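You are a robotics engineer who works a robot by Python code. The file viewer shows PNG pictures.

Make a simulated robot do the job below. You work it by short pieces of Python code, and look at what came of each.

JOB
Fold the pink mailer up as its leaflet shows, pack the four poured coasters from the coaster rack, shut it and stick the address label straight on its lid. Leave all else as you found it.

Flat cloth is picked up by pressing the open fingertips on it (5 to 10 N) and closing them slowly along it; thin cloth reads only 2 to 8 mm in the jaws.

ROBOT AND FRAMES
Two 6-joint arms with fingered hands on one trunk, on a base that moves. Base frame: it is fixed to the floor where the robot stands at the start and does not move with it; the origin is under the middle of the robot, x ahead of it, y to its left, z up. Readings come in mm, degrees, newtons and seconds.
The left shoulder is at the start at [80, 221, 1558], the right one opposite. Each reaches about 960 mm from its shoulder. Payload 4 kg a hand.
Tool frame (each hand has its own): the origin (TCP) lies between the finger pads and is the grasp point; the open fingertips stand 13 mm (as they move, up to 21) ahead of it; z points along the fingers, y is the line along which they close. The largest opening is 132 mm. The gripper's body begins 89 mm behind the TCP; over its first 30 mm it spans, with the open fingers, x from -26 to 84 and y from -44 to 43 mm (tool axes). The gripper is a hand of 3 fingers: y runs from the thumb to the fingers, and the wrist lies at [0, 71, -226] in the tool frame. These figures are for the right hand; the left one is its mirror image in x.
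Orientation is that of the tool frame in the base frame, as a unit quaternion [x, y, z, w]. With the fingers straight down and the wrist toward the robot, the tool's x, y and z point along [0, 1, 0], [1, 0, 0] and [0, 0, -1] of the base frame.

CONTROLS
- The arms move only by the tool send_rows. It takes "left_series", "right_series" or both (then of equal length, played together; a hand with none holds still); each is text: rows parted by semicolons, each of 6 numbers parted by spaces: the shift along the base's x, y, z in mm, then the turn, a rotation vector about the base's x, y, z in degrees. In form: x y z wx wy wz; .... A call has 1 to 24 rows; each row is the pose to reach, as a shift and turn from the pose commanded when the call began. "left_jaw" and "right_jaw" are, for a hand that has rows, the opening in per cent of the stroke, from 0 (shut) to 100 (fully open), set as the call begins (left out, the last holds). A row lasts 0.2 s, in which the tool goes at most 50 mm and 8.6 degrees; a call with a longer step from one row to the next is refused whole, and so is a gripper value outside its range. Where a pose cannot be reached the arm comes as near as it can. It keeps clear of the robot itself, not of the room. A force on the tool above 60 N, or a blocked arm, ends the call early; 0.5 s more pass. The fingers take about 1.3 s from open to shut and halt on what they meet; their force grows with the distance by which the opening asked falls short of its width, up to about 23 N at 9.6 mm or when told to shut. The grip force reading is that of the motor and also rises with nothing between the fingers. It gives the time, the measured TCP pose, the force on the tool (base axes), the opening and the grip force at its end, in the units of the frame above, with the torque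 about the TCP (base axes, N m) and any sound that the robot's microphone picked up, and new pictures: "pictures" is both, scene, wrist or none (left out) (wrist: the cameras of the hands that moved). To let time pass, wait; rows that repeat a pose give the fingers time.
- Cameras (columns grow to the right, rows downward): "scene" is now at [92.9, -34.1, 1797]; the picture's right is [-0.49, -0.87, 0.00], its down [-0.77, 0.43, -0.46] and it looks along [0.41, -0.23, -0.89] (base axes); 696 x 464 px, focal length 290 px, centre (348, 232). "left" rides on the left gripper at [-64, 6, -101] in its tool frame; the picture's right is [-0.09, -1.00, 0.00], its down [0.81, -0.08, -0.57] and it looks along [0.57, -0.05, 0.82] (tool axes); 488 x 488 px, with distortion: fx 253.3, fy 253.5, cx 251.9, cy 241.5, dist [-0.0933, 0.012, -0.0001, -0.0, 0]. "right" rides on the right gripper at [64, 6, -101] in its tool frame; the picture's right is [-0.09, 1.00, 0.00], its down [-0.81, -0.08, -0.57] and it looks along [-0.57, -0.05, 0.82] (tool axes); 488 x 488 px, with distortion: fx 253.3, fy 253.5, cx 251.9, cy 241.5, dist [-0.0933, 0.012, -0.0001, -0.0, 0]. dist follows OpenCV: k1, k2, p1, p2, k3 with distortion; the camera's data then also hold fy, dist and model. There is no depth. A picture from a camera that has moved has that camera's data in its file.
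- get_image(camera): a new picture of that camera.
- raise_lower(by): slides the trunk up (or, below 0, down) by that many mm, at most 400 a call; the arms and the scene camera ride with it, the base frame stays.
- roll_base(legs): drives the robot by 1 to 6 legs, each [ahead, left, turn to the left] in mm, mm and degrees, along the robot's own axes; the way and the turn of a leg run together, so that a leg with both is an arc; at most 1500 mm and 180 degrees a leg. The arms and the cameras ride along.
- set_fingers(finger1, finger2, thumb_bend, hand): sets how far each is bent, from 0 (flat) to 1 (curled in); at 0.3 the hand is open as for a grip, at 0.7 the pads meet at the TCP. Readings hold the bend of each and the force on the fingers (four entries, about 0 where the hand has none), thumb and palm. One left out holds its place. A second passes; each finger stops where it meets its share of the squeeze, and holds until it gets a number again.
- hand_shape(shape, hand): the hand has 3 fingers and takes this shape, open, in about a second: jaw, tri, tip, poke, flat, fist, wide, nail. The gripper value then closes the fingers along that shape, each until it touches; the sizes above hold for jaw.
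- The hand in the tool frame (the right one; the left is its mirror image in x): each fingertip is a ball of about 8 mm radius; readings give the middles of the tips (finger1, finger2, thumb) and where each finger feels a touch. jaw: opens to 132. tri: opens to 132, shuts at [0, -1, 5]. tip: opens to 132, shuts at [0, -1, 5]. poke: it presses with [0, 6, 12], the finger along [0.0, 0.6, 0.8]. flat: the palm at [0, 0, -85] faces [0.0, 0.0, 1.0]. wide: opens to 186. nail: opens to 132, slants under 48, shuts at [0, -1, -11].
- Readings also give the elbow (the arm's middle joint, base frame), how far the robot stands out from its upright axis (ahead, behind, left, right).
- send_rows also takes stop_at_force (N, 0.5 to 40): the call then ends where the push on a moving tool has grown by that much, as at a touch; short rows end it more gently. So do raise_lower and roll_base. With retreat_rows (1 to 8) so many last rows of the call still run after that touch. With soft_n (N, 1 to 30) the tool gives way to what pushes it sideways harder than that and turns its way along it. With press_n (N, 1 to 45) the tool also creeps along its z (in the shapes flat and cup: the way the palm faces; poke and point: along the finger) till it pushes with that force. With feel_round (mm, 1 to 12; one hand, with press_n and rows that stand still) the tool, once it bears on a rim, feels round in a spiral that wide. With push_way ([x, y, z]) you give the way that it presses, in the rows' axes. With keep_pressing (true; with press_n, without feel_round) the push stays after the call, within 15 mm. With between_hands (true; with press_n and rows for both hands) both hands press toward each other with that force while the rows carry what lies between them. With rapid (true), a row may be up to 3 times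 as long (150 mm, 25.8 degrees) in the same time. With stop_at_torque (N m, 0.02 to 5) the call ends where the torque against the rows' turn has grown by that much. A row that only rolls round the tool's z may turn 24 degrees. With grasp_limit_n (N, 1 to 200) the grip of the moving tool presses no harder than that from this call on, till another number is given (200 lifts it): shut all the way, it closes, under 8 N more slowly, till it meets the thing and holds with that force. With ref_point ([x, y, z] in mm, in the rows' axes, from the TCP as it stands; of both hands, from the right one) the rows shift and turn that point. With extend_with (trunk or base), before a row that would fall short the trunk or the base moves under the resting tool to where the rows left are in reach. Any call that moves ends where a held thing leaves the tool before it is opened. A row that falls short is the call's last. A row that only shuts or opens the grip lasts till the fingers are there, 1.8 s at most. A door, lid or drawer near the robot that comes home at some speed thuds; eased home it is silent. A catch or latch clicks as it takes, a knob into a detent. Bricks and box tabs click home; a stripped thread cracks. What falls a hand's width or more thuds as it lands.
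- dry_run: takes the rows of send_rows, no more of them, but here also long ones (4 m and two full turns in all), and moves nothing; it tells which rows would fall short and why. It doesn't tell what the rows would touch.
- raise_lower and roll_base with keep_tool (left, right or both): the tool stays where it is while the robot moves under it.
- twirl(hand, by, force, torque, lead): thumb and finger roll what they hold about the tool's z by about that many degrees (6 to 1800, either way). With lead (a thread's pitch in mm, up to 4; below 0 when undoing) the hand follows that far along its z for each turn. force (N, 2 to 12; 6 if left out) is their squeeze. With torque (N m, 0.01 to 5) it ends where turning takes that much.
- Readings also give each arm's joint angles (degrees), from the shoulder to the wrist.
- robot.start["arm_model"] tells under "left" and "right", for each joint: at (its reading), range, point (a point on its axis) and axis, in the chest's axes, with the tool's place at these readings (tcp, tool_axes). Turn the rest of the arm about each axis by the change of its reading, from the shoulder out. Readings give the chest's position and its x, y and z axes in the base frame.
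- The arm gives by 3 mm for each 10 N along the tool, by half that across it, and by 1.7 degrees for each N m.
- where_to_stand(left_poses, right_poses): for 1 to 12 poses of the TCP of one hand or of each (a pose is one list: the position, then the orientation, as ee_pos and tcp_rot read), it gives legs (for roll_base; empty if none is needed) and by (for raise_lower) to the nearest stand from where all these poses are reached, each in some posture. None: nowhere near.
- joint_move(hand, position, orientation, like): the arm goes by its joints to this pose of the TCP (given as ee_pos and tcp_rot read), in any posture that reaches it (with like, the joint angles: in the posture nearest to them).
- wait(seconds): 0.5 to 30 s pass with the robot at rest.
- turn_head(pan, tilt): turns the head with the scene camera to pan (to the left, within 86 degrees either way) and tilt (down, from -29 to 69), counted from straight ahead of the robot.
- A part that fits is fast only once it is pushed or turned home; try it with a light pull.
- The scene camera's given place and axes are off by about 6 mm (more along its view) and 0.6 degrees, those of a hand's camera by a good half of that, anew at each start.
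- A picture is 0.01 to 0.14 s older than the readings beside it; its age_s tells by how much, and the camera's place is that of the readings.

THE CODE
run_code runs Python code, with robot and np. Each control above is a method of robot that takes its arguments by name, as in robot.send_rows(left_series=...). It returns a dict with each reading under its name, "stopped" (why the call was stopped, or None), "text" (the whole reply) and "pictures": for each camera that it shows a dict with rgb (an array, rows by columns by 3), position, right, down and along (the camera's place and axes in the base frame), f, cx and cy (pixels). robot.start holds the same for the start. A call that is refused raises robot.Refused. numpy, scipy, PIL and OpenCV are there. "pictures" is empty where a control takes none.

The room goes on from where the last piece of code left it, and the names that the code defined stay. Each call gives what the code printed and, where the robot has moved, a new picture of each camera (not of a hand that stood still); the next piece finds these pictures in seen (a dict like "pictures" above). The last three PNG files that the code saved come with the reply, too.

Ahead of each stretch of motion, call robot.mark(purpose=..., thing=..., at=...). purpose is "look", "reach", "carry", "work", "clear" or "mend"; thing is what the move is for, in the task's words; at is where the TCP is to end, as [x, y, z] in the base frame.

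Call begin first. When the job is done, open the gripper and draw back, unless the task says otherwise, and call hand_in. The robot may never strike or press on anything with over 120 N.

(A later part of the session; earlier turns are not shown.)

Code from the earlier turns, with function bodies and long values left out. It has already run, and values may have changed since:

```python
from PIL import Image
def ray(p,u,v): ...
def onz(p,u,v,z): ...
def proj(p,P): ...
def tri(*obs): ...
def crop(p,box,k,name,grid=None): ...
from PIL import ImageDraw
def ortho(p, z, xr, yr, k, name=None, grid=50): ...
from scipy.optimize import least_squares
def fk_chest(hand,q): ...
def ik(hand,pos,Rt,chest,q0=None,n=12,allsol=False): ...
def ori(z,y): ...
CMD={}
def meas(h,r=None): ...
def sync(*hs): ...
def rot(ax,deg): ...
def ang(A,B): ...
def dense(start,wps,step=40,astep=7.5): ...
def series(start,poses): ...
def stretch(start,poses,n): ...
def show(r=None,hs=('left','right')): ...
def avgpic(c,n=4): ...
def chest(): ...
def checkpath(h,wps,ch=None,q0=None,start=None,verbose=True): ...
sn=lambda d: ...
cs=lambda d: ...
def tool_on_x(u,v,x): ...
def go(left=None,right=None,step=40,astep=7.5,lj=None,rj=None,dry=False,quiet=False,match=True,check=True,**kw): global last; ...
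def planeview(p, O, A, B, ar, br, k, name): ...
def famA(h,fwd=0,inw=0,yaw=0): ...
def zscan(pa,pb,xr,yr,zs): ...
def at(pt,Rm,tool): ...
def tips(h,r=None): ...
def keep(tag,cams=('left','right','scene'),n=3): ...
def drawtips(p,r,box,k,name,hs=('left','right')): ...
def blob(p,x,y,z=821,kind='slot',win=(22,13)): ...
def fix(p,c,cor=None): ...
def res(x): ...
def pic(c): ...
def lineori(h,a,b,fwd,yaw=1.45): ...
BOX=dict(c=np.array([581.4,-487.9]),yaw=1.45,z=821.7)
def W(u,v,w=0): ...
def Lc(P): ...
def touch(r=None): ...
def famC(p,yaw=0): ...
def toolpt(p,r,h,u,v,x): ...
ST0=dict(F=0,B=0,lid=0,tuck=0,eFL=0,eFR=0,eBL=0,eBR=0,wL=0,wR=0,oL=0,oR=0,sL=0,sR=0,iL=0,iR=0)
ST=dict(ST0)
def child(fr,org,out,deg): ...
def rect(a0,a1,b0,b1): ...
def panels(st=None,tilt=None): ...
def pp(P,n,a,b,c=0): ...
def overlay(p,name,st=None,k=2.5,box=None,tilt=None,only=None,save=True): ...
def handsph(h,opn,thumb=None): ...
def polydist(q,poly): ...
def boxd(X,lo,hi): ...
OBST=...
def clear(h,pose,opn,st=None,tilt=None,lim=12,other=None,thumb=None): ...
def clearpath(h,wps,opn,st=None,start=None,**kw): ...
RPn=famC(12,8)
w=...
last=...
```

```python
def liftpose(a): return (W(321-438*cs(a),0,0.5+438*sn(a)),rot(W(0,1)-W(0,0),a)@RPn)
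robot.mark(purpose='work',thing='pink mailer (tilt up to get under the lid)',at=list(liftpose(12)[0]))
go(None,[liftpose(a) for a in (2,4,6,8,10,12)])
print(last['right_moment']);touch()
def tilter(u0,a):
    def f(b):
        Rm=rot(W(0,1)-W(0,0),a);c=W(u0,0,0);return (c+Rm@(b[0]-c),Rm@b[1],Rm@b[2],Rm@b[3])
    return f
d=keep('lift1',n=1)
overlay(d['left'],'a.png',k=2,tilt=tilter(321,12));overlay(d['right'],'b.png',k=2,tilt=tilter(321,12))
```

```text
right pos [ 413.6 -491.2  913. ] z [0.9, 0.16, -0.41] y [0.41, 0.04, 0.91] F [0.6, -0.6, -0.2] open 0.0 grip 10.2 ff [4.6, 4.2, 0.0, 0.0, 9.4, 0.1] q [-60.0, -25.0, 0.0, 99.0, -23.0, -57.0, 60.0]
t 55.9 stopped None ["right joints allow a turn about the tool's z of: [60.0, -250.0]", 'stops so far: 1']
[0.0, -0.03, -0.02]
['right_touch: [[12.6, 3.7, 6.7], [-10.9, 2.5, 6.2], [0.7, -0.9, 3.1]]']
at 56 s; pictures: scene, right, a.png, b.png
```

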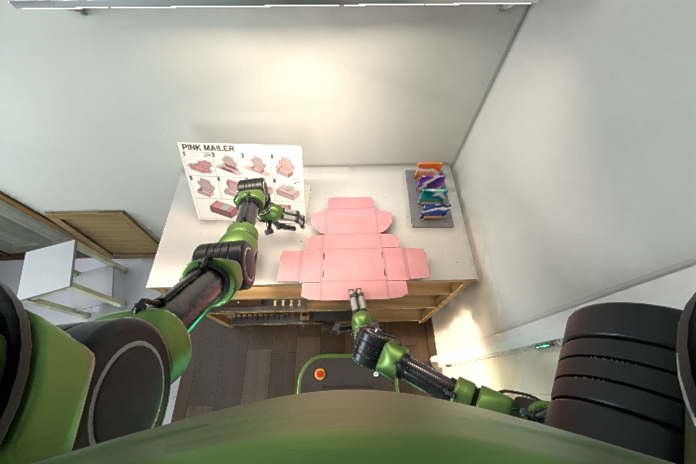

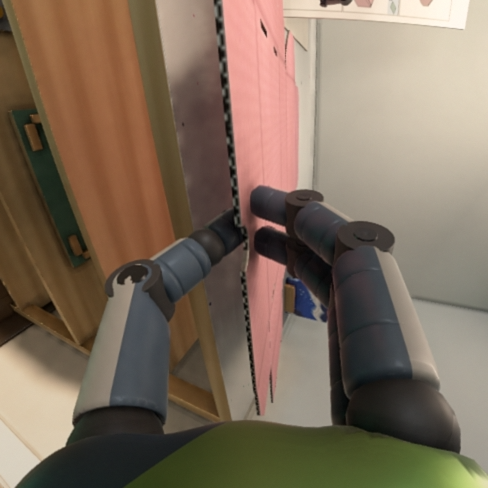

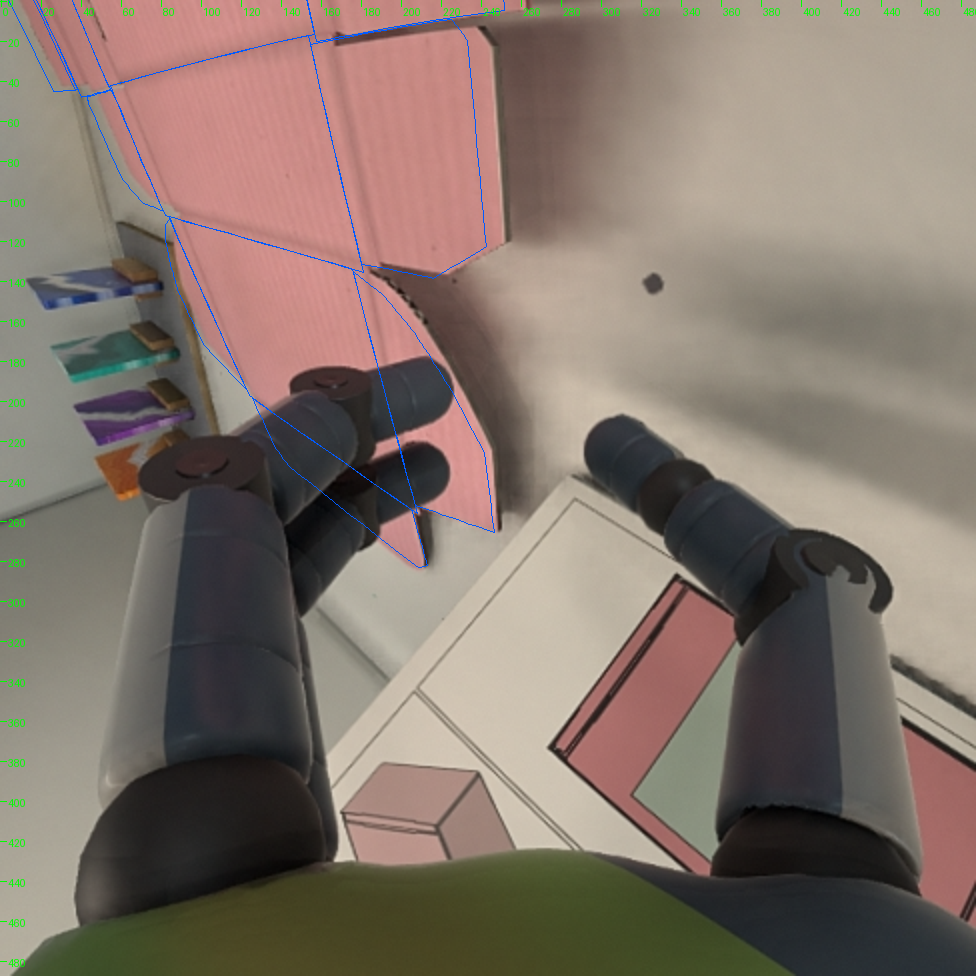

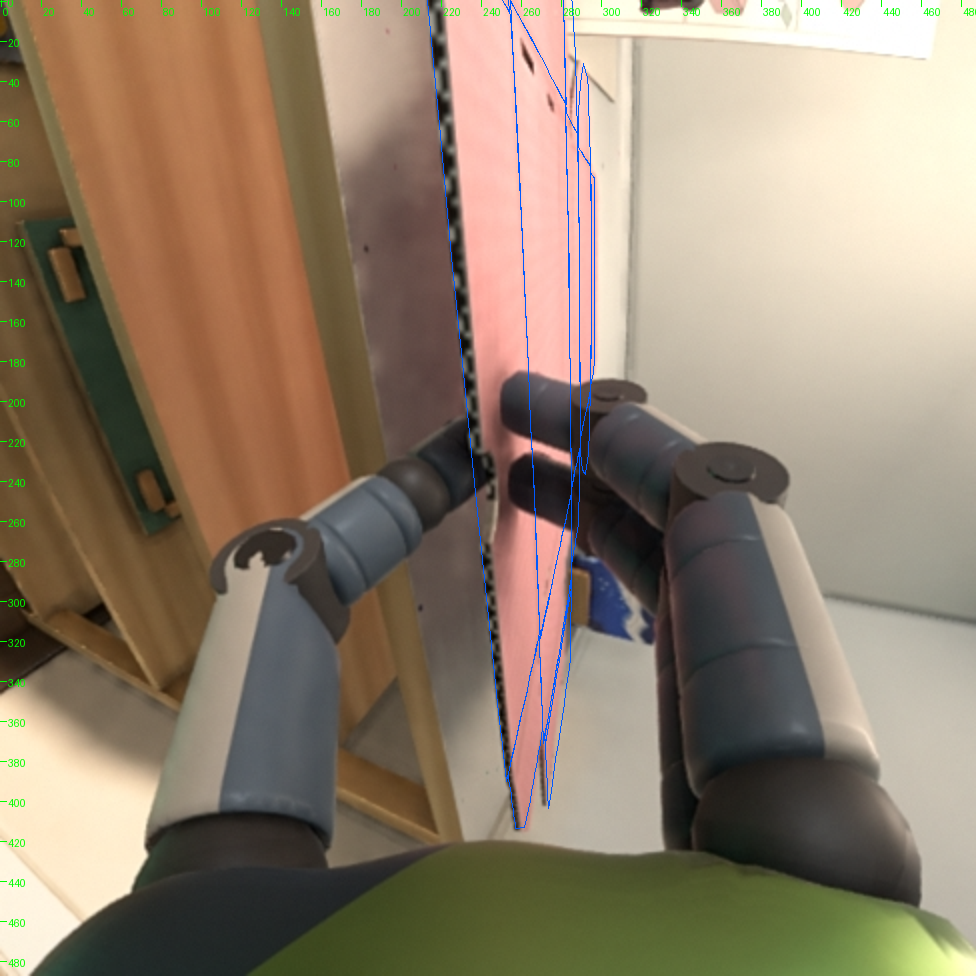

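```python
def fA(h,fwd=0,inw=0,yaw=0): return rot([0,0,1],BOX['yaw'])@famA(h,fwd,inw,yaw)
TL=[0.3,-24.6,3.9]
RW=fA('left',0,50)
w=[at(W(172,178,14),RW,TL),at(W(174,123,11),RW,TL)+(14,)]
clearpath('left',w,32.6,tilt=tilter(321,10.8)); checkpath('left',w)
robot.mark(purpose='reach',thing='pink mailer lid wing',at=list(w[-1][0]))
go(w,None,step=25)
print(Lc(tips('left')))
overlay(pic('left'),'a.png',k=2,tilt=tilter(321,10.8))
```

```text
left clear {'table': (3, 'thT', 10), 'wL': (1, 'th1', 10), 'lid': (8, 'f1T', 10)} of 11
left worst 18.6 end q [ -0.  41.   0.  12.  11. -50. -93.] min [ -0.  41.   0.  12.   7. -55. -99.] max [  6.  43.   0.  12.  11. -50. -93.]
Traceback (most recent call last):
  File "code31", line 8, in <module>
    go(w,None,step=25)
    ~~^^^^^^^^^^^^^^^^
  File "code8", line 14, in go
    if 'short' in tx: raise RuntimeError('dry run: '+tx)
                      ^^^^^^^^^^^^^^^^^^^^^^^^^^^^^^^^^^
RuntimeError: dry run: left hand would fall short: row 2, 3, 4, 5, 6 (row 2: the arm is stretched; short by 24.0 mm and 4.0 degrees; the last pose is in reach with the trunk moved by -150.0 mm; with extend_with the robot looks for a place from which the rows are in reach)
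left fingertips at the last pose, as now bent (base frame): [[681.0, -396.0, 870.0], [705.0, -396.0, 870.0], [692.0, -364.0, 833.0]]
at 56 s; pictures: scene
```

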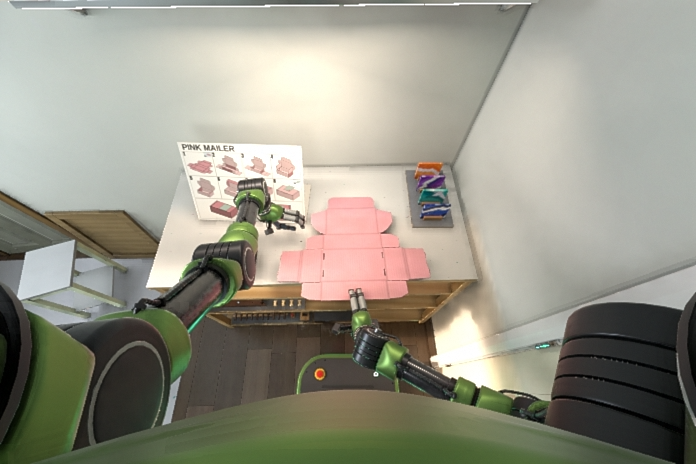

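```python
last=robot.raise_lower(by=-65,keep_tool='both'); sync(); show()
go(w,None,step=25)
print(Lc(tips('left')))
overlay(pic('left'),'a.png',k=2,tilt=tilter(321,10.8))
```

```text
left pos [ 675.9 -286.   885.8] z [0.0, -0.67, -0.74] y [0.0, -0.74, 0.67] F [-0.1, -0.9, 0.7] open 32.7 grip 0.0 ff [0.0, 0.1, 0.0, 0.0, 0.1, 0.1] q [7.0, 26.0, 0.0, 58.0, 2.0, -84.0, -97.0]
right pos [ 413.1 -492.4  915.3] z [0.9, 0.16, -0.4] y [0.4, 0.04, 0.91] F [0.5, 0.5, -0.4] open 0.0 grip 9.8 ff [4.6, 4.3, 0.0, 0.0, 9.3, 0.1] q [-60.0, -28.0, 0.0, 112.0, -21.0, -66.0, 56.0]
t 57.4 stopped None ['stops so far: 1']
left pos [ 691.8 -375.3  854.1] z [0.02, -0.77, -0.64] y [0.01, -0.64, 0.77] F [-0.9, -0.8, 0.3] open 32.7 grip 0.0 ff [0.1, 0.1, 0.0, 0.0, 0.0, 0.1] q [1.0, 32.0, 0.0, 40.0, 11.0, -72.0, -92.0]
t 59.5 stopped None ["left joints allow a turn about the tool's z of: [70.0, -20.0]", 'stops so far: 1']
[[160.6  90.2  48.4]
 [184.8  89.1  48.3]
 [173.6 122.7  11. ]]
at 60 s; pictures: scene, left, a.png
```

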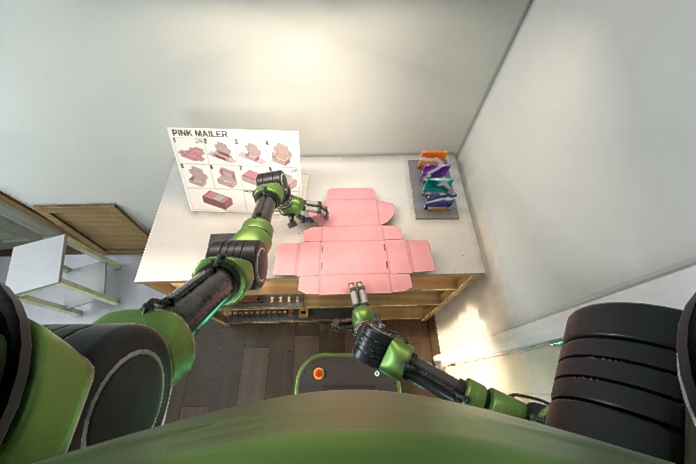

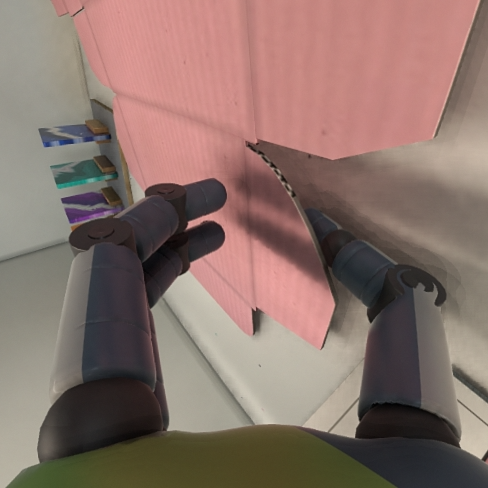

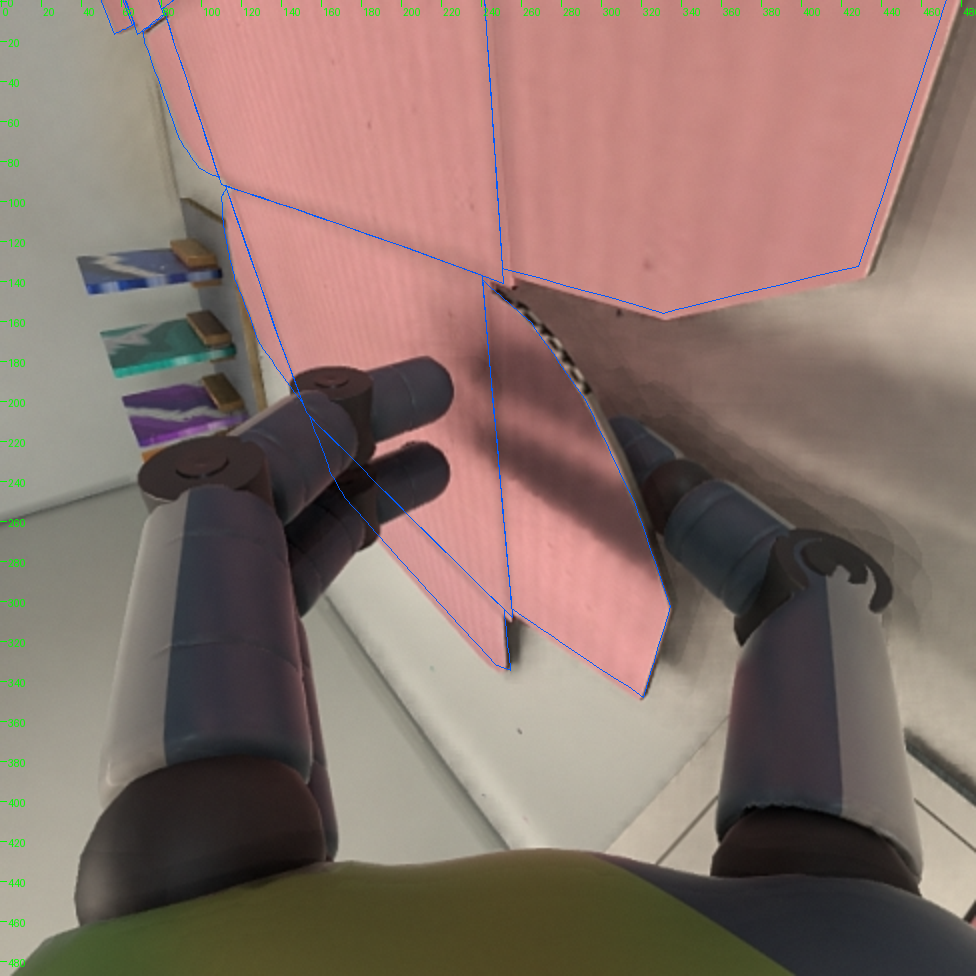

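```python
robot.mark(purpose='work',thing='pink mailer (lay the front down)',at=list(liftpose(-0.3)[0]))
go(None,[liftpose(a) for a in (10,8,6,4,2,0.7,-0.4)],quiet=True)
TT=[0,-11.8,3.8]
RH=famC(43,8)
w=[(W(-158,-5,-2),RPn,20),(W(-165,-6,30),famC(25,8)),(W(-130,-6,55),famC(35,8)),at(W(-10,-8,45),RH,TT),at(W(8,-8,22),RH,TT)+(20,)]
checkpath('right',w); clearpath('right',w[1:],33,start=w[0],tilt=tilter(-36,-5))
robot.mark(purpose='clear',thing='pink mailer front wall',at=list(w[0][0]))
go(None,[(None,None)],rj=25,quiet=True)
go(None,w[:2],quiet=True)
robot.mark(purpose='reach',thing='pink mailer floor (hold down)',at=list(w[-1][0]))
go(None,w[2:],rj=5)
print(Lc(tips('right')))
overlay(pic('left'),'a.png',k=2);overlay(pic('right'),'b.png',k=2)
```

```text
right worst 0.0 end q [-32.  -7.   0.  94.  -3. -80.  23.] min [-84. -29.   0.  84. -45. -84.  23.] max [-32.  -7.   0. 110.  -3. -53.  98.]
Traceback (most recent call last):
  File "code33", line 7, in <module>
    checkpath('right',w); clearpath('right',w[1:],33,start=w[0],tilt=tilter(-36,-5))
                          ~~~~~~~~~^^^^^^^^^^^^^^^^^^^^^^^^^^^^^^^^^^^^^^^^^^^^^^^^^
  File "code27", line 84, in clearpath
    for i,ps in enumerate(dense(start or CMD[h],[w[:2] for w in wps],10,5)):
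                          ~~~~~^^^^^^^^^^^^^^^^^^^^^^^^^^^^^^^^^^^^^^^^^^^
  File "code5", line 16, in dense
    out=[];p0,R0=start
           ^^^^^
ValueError: too many values to unpack (expected 2)
at 62 s; pictures: scene, right, left
```

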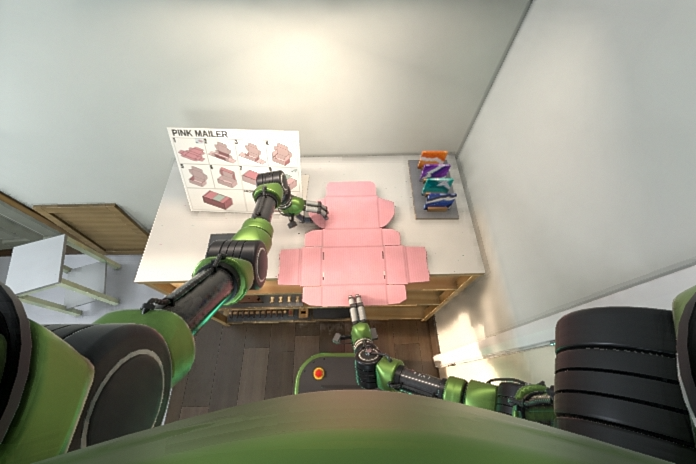

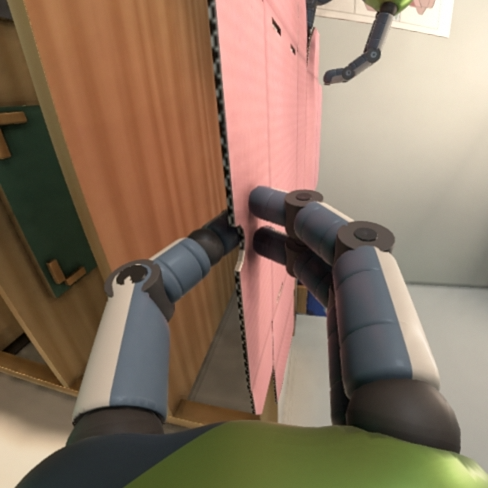

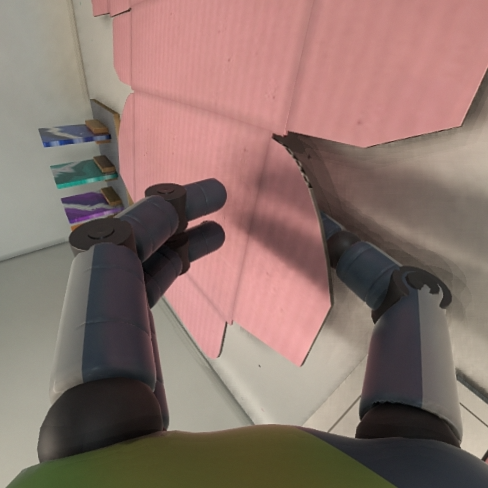

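```python
clearpath('right',w[1:],33,start=w[0][:2],tilt=tilter(-36,-5))
robot.mark(purpose='clear',thing='pink mailer front wall',at=list(w[0][0]))
go(None,[(None,None)],rj=25,quiet=True)
go(None,w[:2],quiet=True)
robot.mark(purpose='reach',thing='pink mailer floor (hold down)',at=list(w[-1][0]))
go(None,w[2:],rj=5)
print(Lc(tips('right')))
overlay(pic('left'),'a.png',k=2,tilt=tilter(-36,-5));overlay(pic('right'),'b.png',k=2,tilt=tilter(-36,-5))
```

```text
right clear {'base': (0, 'thT', 24), 'table': (5, 'thT', 24)} of 25
right pos [ 534.9 -494.7  852.6] z [0.72, 0.12, -0.68] y [0.67, 0.11, 0.73] F [-0.1, 0.2, 0.4] open 7.0 grip 0.2 ff [0.2, 0.1, 0.0, 0.0, 0.0, 0.1] q [-33.0, -7.0, 0.0, 93.0, -3.0, -80.0, 24.0]
t 67.2 stopped None ["right joints allow a turn about the tool's z of: [120.0, -210.0]", 'stops so far: 1']
[[ 23.3   8.2  35.9]
 [ 25.7 -16.3  34.6]
 [  7.8  -5.9  19.9]]
at 67 s; pictures: scene, right, left, a.png, b.png
```

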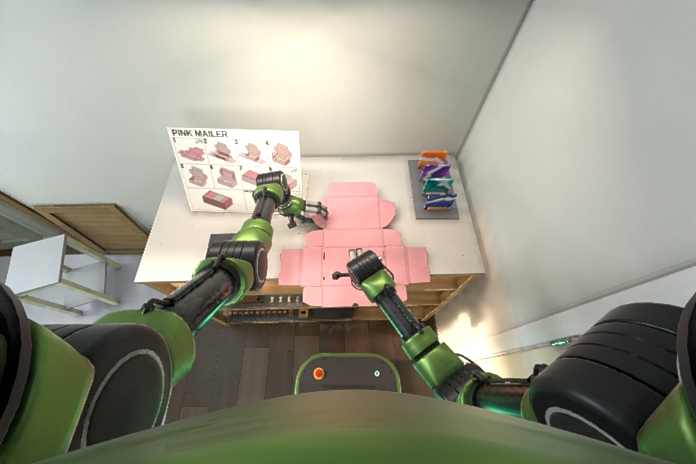

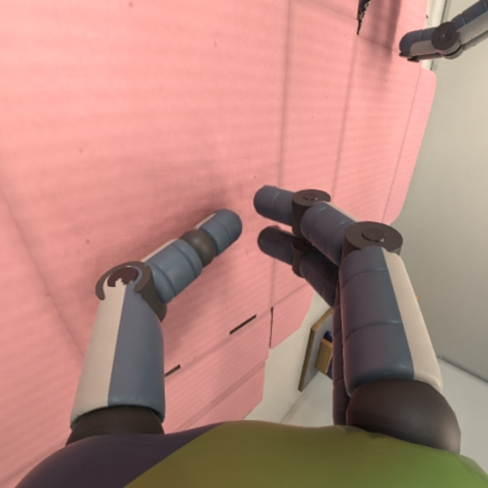

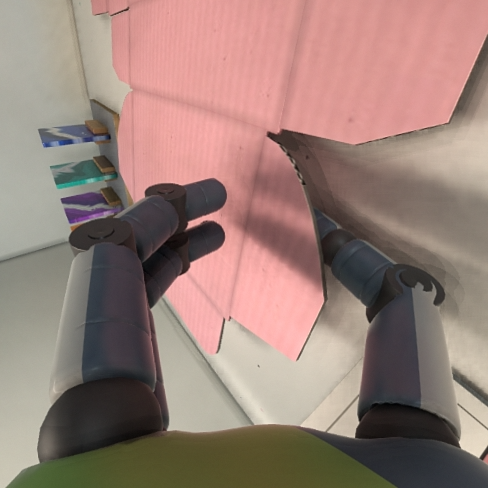

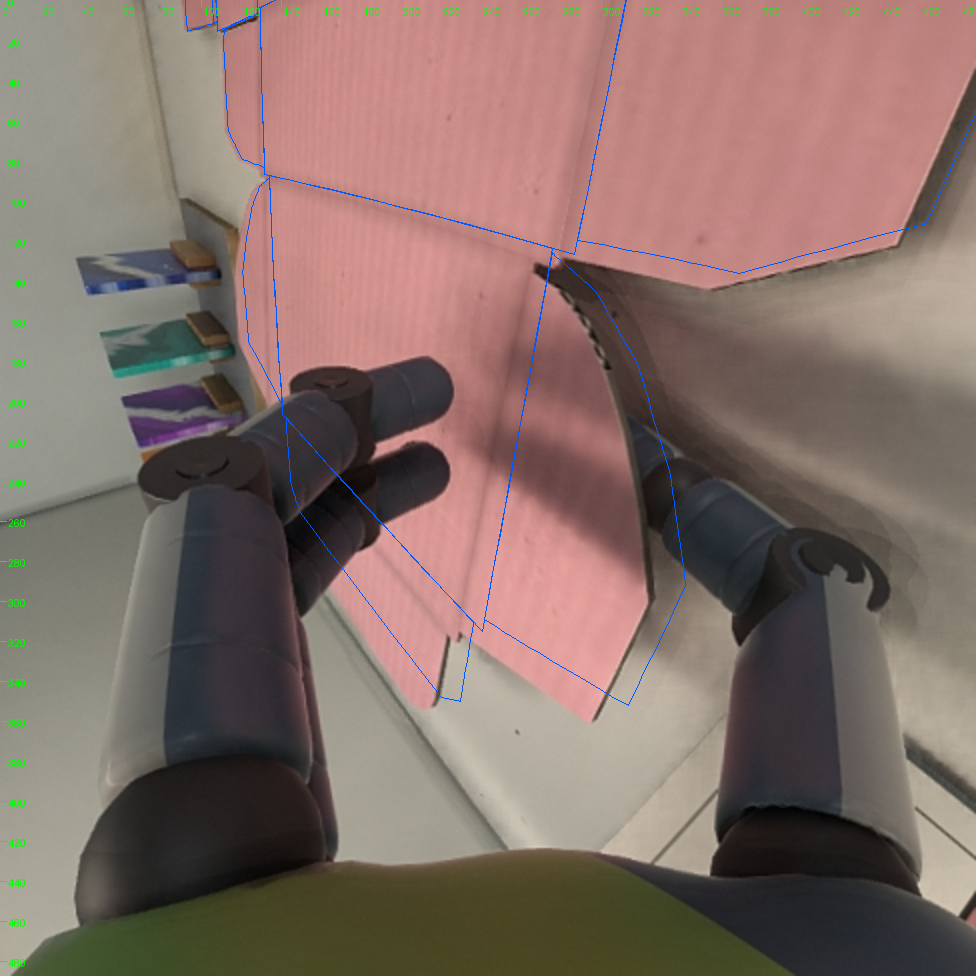

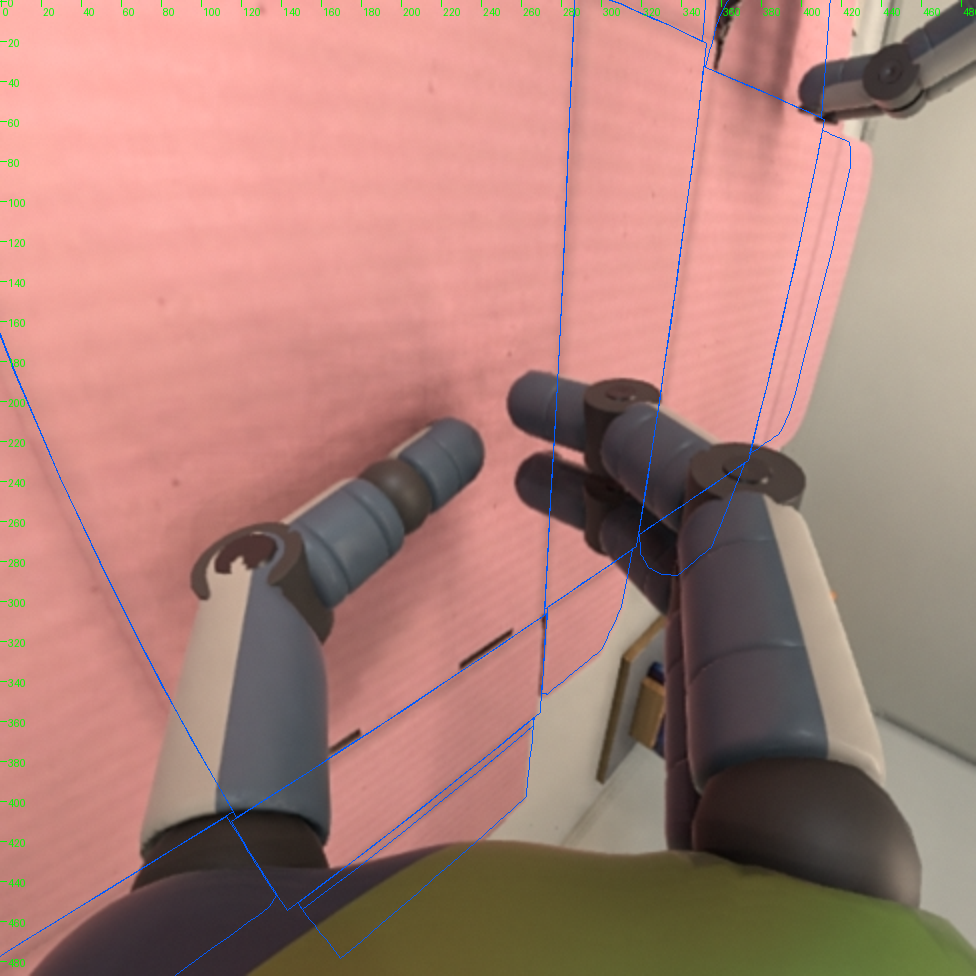

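```python
def hold(h,drop=8,n=12,rows=4):
    p,Rm=CMD[h]; w=[(p+[0,0,-drop],Rm,max(4,drop/2+.1))]+[(None,None)]*(rows-2)
    return go(w if h=='left' else None,w if h=='right' else None,press_n=n,push_way=[0,0,-1],keep_pressing=True)
robot.mark(purpose='work',thing='pink mailer floor (hold down)',at=list(CMD['right'][0]+[0,0,-10]))
hold('right',7); print(Lc(tips('right')));touch()
overlay(pic('left'),'a.png',dict(B=12),k=2);overlay(pic('right'),'b.png',dict(B=12),k=2)
```

```text
right pos [ 534.8 -494.6  839.1] z [0.72, 0.12, -0.68] y [0.67, 0.11, 0.73] F [-0.5, -1.8, 9.6] open 6.9 grip 0.1 ff [0.1, 0.1, 0.0, 0.0, 9.2, 0.1] q [-33.0, -7.0, 0.0, 91.0, -3.0, -78.0, 24.0]
t 68.7 stopped None ["right joints allow a turn about the tool's z of: [120.0, -210.0]", 'stops so far: 1']
[[ 23.2   8.3  22.4]
 [ 25.6 -16.2  21.1]
 [  9.7  -7.2   9.8]]
['left_touch: [-, -, [-0.5, -27.0, -17.3]]', 'right_touch: [-, -, [0.1, -14.7, 7.8]]']
at 69 s; pictures: scene, right, a.png, b.png
```

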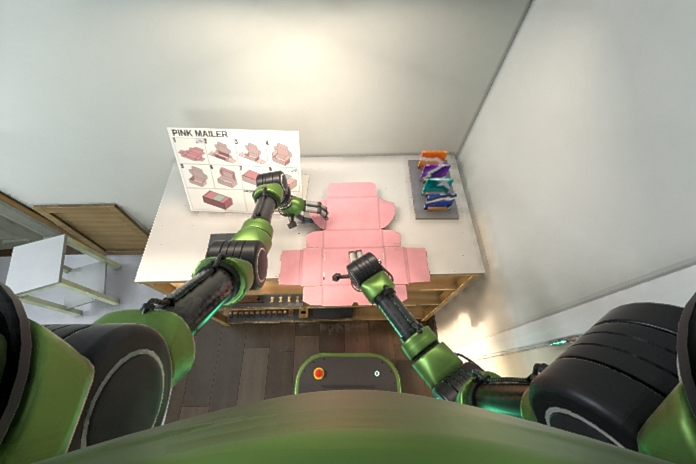

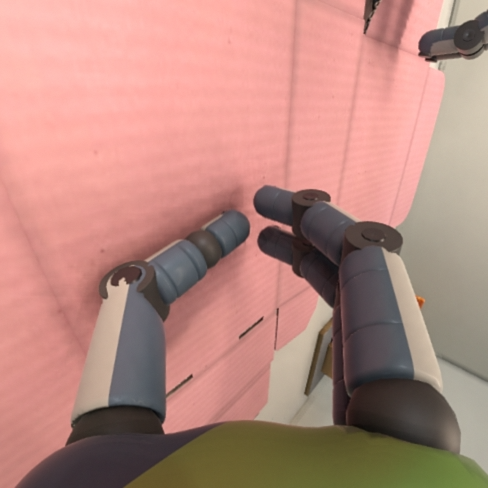

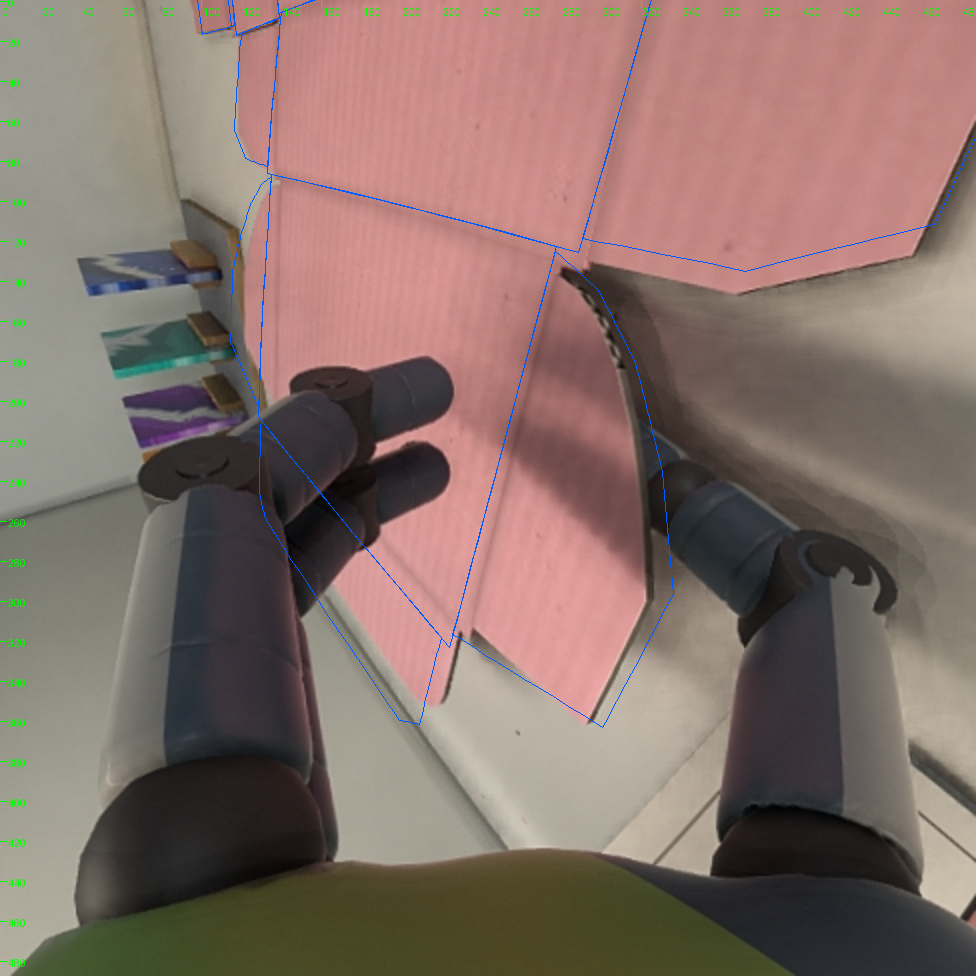

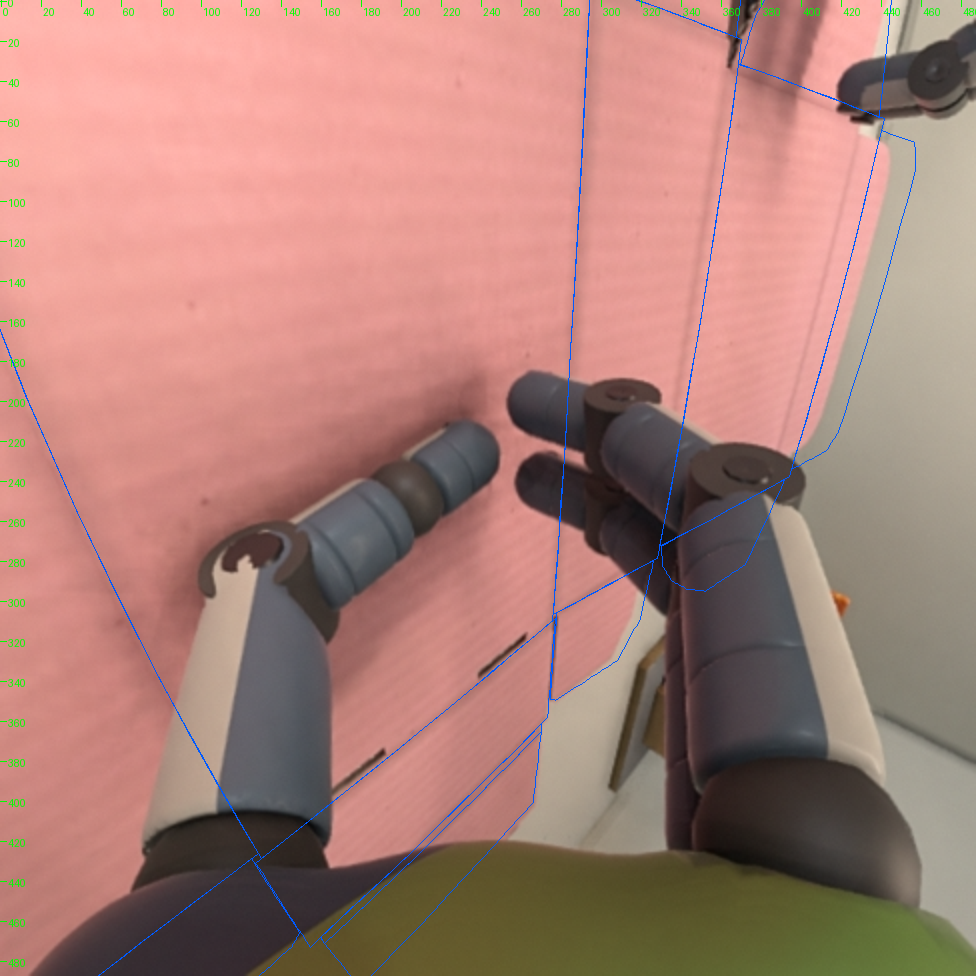

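```python
def fit(obs,free,pose=False,apply=True,prior=30,k=1):
    c0=BOX['c'].copy();y0=BOX['yaw'];x0=np.array([ST[n] for n in free]+([0,0,0] if pose else []),float)
    def setx(x):
        if pose: BOX['c']=c0+x[-3:-1];BOX['yaw']=y0+x[-1]
        return {n:x[i] for i,n in enumerate(free)}
    def f(x):
        P=panels(setx(x));r=[]
        for p,n,a,b,u,v in obs: r+=list(proj(p,pp(P,n,a,b))[0]-np.array([u/k-.5,v/k-.5]))
        return np.r_[r,(x-x0)/prior]
    so=least_squares(f,x0,loss='soft_l1',f_scale=2);st=setx(so.x)
    print({n:round(v,1) for n,v in st.items()},BOX['c'],round(BOX['yaw'],2),'res',so.fun[:2*len(obs)])
    if apply: ST.update(st)
    else: BOX['c']=c0;BOX['yaw']=y0
pl=pic('left');pr=pic('right')
fit([(pl,'wL',58,101,590,722),(pl,'wL',58,57,645,598),(pl,'lid',121,97,470,628),(pl,'eBL',38,63,740,292),(pl,'eBL',62,50,912,255),(pl,'lid',0,97,562,268),(pl,'tuck',48,92,447,690),
     (pr,'base',47,-102,526,636),(pr,'base',20,-102,479,676),(pr,'base',-22,-102,384,752),(pr,'eBR',58,2,553,700),(pr,'lid',0,97,730,66)],['B','lid','wL','tuck'],pose=True,k=2)
p_,R_=meas('left');print(Lc(p_+R_@[-0.5,-27,-17.3]),Lc(tips('left')),last['left_finger forces'],last['left_force'])
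overlay(pl,'a.png',k=2)
```

```text
{'B': np.float64(8.2), 'lid': np.float64(1.1), 'wL': np.float64(9.0), 'tuck': np.float64(-6.2)} [ 523.3 -489.7] 0.65 res [-1.   0.8  2.3  1.2 -0.1 -2.5 -0.6  0.4 -0.3  0.  -0.2 -3.2  1.4  5.1
 -0.7  0.2 -0.9 -0.6  0.5 -1.9 -1.9  0.4 -0.5  4.4]
[167.6 145.1  21.4] [[155.9  94.7  47.2]
 [180.1  93.8  47. ]
 [168.  127.7   8.5]] [0.1, 0.0, 0.0, 0.0, 1.6, 0.0] [0.1, -0.5, -1.5]
at 69 s; pictures: a.png
```

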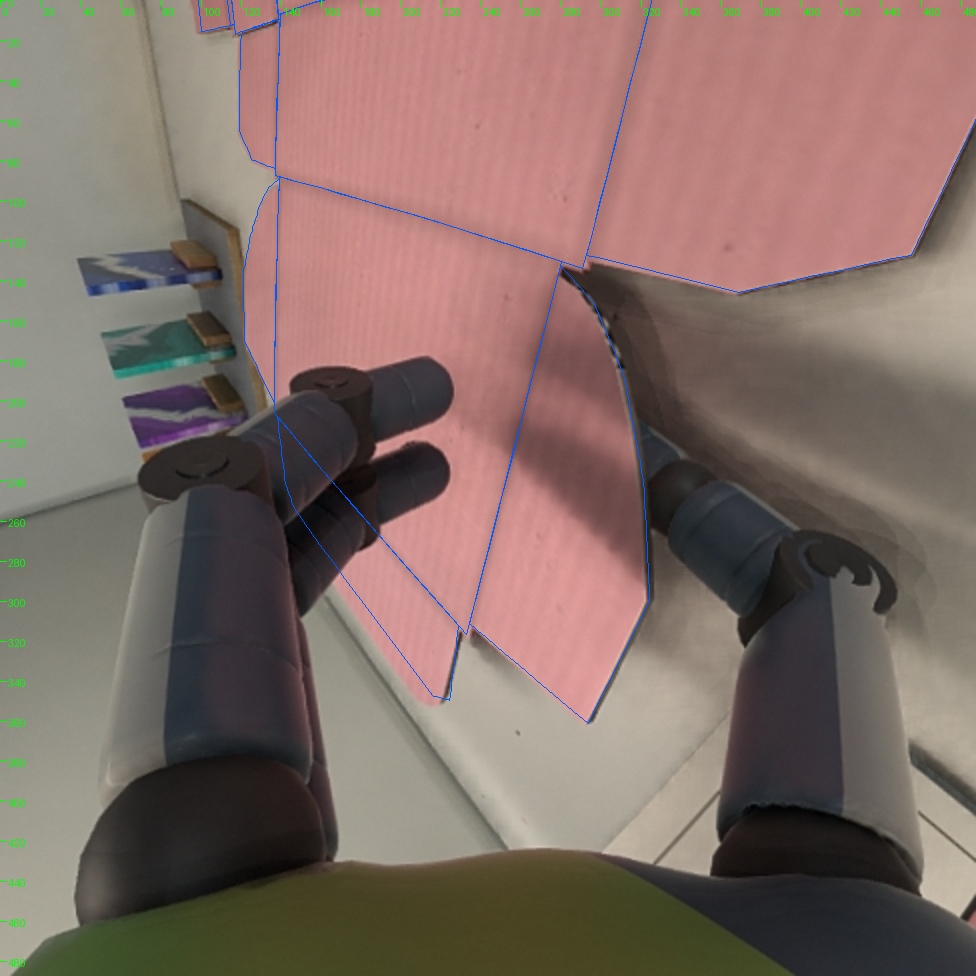

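```python
BOX['yaw']=0.9; BOX['c']=np.array([522.8,-489.7]); ST.update(tuck=0,lid=0,wL=5)
def Vax(): return W(0,1)-W(0,0)
def Uax(): return W(1,0)-W(0,0)
def backpose(th,roll,tilt,v,rad=100):
    P=panels(dict(B=th,lid=0)); pt=pp(P,'B',rad,v,-11)
    return at(pt,rot(Vax(),-roll)@fA('left',0,tilt),TL)
plan=[(14,3,56,112),(20,7,62,95),(27,12,63,87),(35,17,63,87),(45,24,63,87),(55,31,63,87),(65,38,63,87),(75,46,63,87),(85,54,63,87),(95,63,63,87),(105,72,63,87),(115,81,63,87),(122,88,63,87)]
for pl_ in plan:
    print(pl_,clear('left',backpose(*pl_),32.6,dict(B=pl_[0]),other=(meas('right'),7),lim=10),clear('right',meas('right'),7,dict(B=pl_[0]),lim=10))
checkpath('left',[backpose(*q) for q in plan]); go([backpose(*q) for q in plan],None,dry=True)
```

```text
(14, 3, 56, 112) {'lid': (8, 'thT'), 'wL': (-1, 'th1'), 'table': (5, 'th2')} {'base': (-3, 'thT'), 'table': (-1, 'thT')}
(20, 7, 62, 95) {'lid': (0, 'thT'), 'wL': (-2, 'th1')} {'base': (-3, 'thT'), 'table': (-1, 'thT')}
(27, 12, 63, 87) {'lid': (0, 'thT'), 'wL': (-6, 'th0')} {'base': (-3, 'thT'), 'table': (-1, 'thT')}
(35, 17, 63, 87) {'lid': (0, 'thT'), 'wL': (-6, 'th0')} {'base': (-3, 'thT'), 'table': (-1, 'thT')}
(45, 24, 63, 87) {'lid': (0, 'thT'), 'wL': (-7, 'th0')} {'base': (-3, 'thT'), 'table': (-1, 'thT')}
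(55, 31, 63, 87) {'lid': (0, 'thT'), 'wL': (-7, 'th0')} {'base': (-3, 'thT'), 'table': (-1, 'thT')}
(65, 38, 63, 87) {'lid': (0, 'thT'), 'wL': (-8, 'th0')} {'base': (-3, 'thT'), 'table': (-1, 'thT')}
(75, 46, 63, 87) {'lid': (0, 'thT'), 'wL': (-8, 'th0')} {'base': (-3, 'thT'), 'table': (-1, 'thT')}
(85, 54, 63, 87) {'lid': (0, 'thT'), 'wL': (-8, 'th0')} {'base': (-3, 'thT'), 'table': (-1, 'thT')}
(95, 63, 63, 87) {'lid': (0, 'thT'), 'wL': (-8, 'th0')} {'base': (-3, 'thT'), 'table': (-1, 'thT')}
(105, 72, 63, 87) {'lid': (0, 'thT'), 'wL': (-8, 'th0')} {'base': (-3, 'thT'), 'table': (-1, 'thT')}
(115, 81, 63, 87) {'lid': (0, 'thT'), 'wL': (-8, 'th0')} {'base': (-3, 'thT'), 'lid': (10, 'f21'), 'tuck': (3, 'wrist'), 'table': (-1, 'thT')}
(122, 88, 63, 87) {'lid': (0, 'thT'), 'wL': (-8, 'th0'), 'oL': (7, 'cam'), 'sL': (8, 'cam')} {'base': (-3, 'thT'), 'B': (3, 'f21'), 'lid': (-2, 'f21'), 'tuck': (-24, 'wrist'), 'table': (-1, 'thT')}
left worst 62.8 end q [  -4.  -21.    0.   95.   78.  -15. -172.] min [  -4.  -21.    0.   40.   17.  -68. -172.] max [  2.  31.   0.  95.  82. -15. -97.]
left hand would fall short: row 15, 16, 17, 18 (row 15: joint 6 at its end (1 is at the shoulder); short by 4.0 mm and 2.0 degrees; another posture of the arm reaches the last pose; with extend_with the robot looks for a place from which the rows are in reach)
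left fingertips at the last pose, as now bent (base frame): [[499.0, -427.0, 901.0], [500.0, -427.0, 925.0], [544.0, -402.0, 912.0]]
at 69 s; pictures: scene
```

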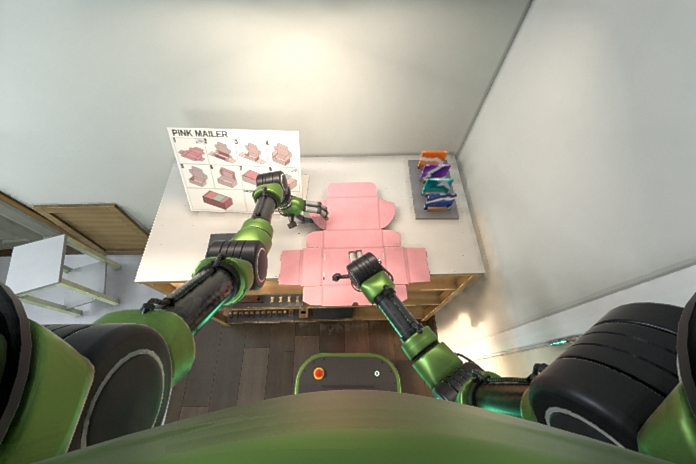

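```python
plan=[(14,2,55,114),(20,4,62,97),(27,7,68,88),(35,11,70,87),(45,16,70,87),(55,22,70,87),(65,27,70,87),(75,32,70,87),(85,38,70,87),(95,44,70,87),(105,50,70,87),(115,56,70,87),(122,60,70,87)]
for pl_ in plan:
    print(pl_,clear('left',backpose(*pl_),132,dict(B=pl_[0]),other=(meas('right'),7),lim=14,thumb=32.6))
checkpath('left',[backpose(*q) for q in plan]); go([backpose(*q) for q in plan],None,dry=True)
```

```text
(14, 2, 55, 114) {'lid': (10, 'thT'), 'wL': (0, 'th1'), 'table': (5, 'th2')}
(20, 4, 62, 97) {'lid': (0, 'thT'), 'wL': (-2, 'th1'), 'table': (13, 'th2')}
(27, 7, 68, 88) {'lid': (0, 'thT'), 'wL': (-3, 'th0')}
(35, 11, 70, 87) {'lid': (0, 'thT'), 'wL': (-2, 'th0')}
(45, 16, 70, 87) {'lid': (0, 'thT'), 'wL': (-2, 'th0')}
(55, 22, 70, 87) {'lid': (0, 'thT'), 'wL': (-2, 'th0')}
(65, 27, 70, 87) {'lid': (0, 'thT'), 'wL': (-2, 'th0')}
(75, 32, 70, 87) {'lid': (0, 'thT'), 'wL': (-2, 'th0')}
(85, 38, 70, 87) {'lid': (0, 'thT'), 'wL': (-2, 'th0')}
(95, 44, 70, 87) {'lid': (0, 'thT'), 'wL': (-2, 'th0')}
(105, 50, 70, 87) {'lid': (0, 'thT'), 'wL': (-1, 'th0')}
(115, 56, 70, 87) {'lid': (0, 'thT'), 'wL': (-1, 'th0')}
(122, 60, 70, 87) {'lid': (0, 'thT'), 'tuck': (13, 'f21'), 'wL': (-1, 'th0'), 'other': (7, 'f1T')}
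left worst 0.0 end q [   6.  -15.    0.   90.   68.  -38. -156.] min [   1.  -15.    0.   39.   16.  -69. -156.] max [  6.  31.   0.  91.  68. -38. -96.]
every row is in reach
left fingertips at the last pose, as now bent (base frame): [[497.0, -422.0, 924.0], [509.0, -421.0, 945.0], [544.0, -403.0, 911.0]]
at 69 s; pictures: scene
```

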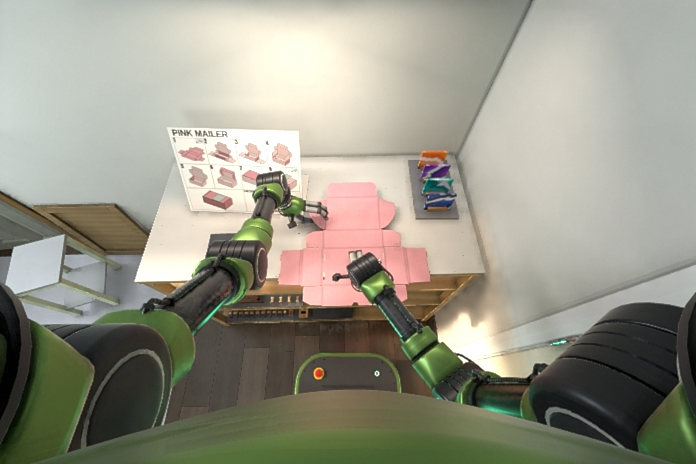

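```python
robot.mark(purpose='work',thing='pink mailer back wall (fold up)',at=list(backpose(*plan[10])[0]))
last=robot.set_fingers(finger1=0.3,finger2=0.3,hand='left'); print(last['left_fingertips'])
go([backpose(*q) for q in plan[:6]],None,step=14)
print(last['left_fingertips'],last['left_finger forces']); touch(); show(hs=['right'])
ST.update(B=55)
pl=pic('left');pr=pic('right');overlay(pl,'a.png',k=2);overlay(pr,'b.png',k=2)
```

```text
[[-11.8, 64.2, 7.0], [11.7, 63.9, 6.6], [-0.3, -25.8, 4.4]]
left pos [ 643.5 -405.2  919.4] z [0.14, -0.94, -0.32] y [-0.35, -0.35, 0.87] F [1.1, 1.3, -2.2] open 88.0 grip 1.1 ff [0.0, 0.0, 0.1, 0.1, 2.6, 0.0] q [4.0, 11.0, 0.0, 72.0, 34.0, -66.0, -109.0]
t 73.0 stopped None ["left joints allow a turn about the tool's z of: [50.0, -90.0]", 'stops so far: 1']
[[-11.8, 73.4, 4.8], [11.1, 74.4, 5.5], [-0.1, -28.4, 3.7]] [0.0, 0.0, 0.1, 0.1, 2.6, 0.0]
['left_touch: [-, -, [-4.5, -23.5, 2.0]]', 'right_touch: [-, -, [0.2, -20.0, 10.0]]']
right pos [ 536.7 -493.4  844. ] z [0.72, 0.12, -0.68] y [0.67, 0.11, 0.73] F [0.8, 0.3, 11.9] open 7.3 grip 0.0 ff [0.1, 0.1, 0.0, 0.0, 11.7, 0.0] q [-33.0, -7.0, 0.0, 92.0, -3.0, -78.0, 24.0]
t 73.0 stopped None ["left joints allow a turn about the tool's z of: [50.0, -90.0]", 'stops so far: 1']
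at 73 s; pictures: scene, right, left, a.png, b.png
```

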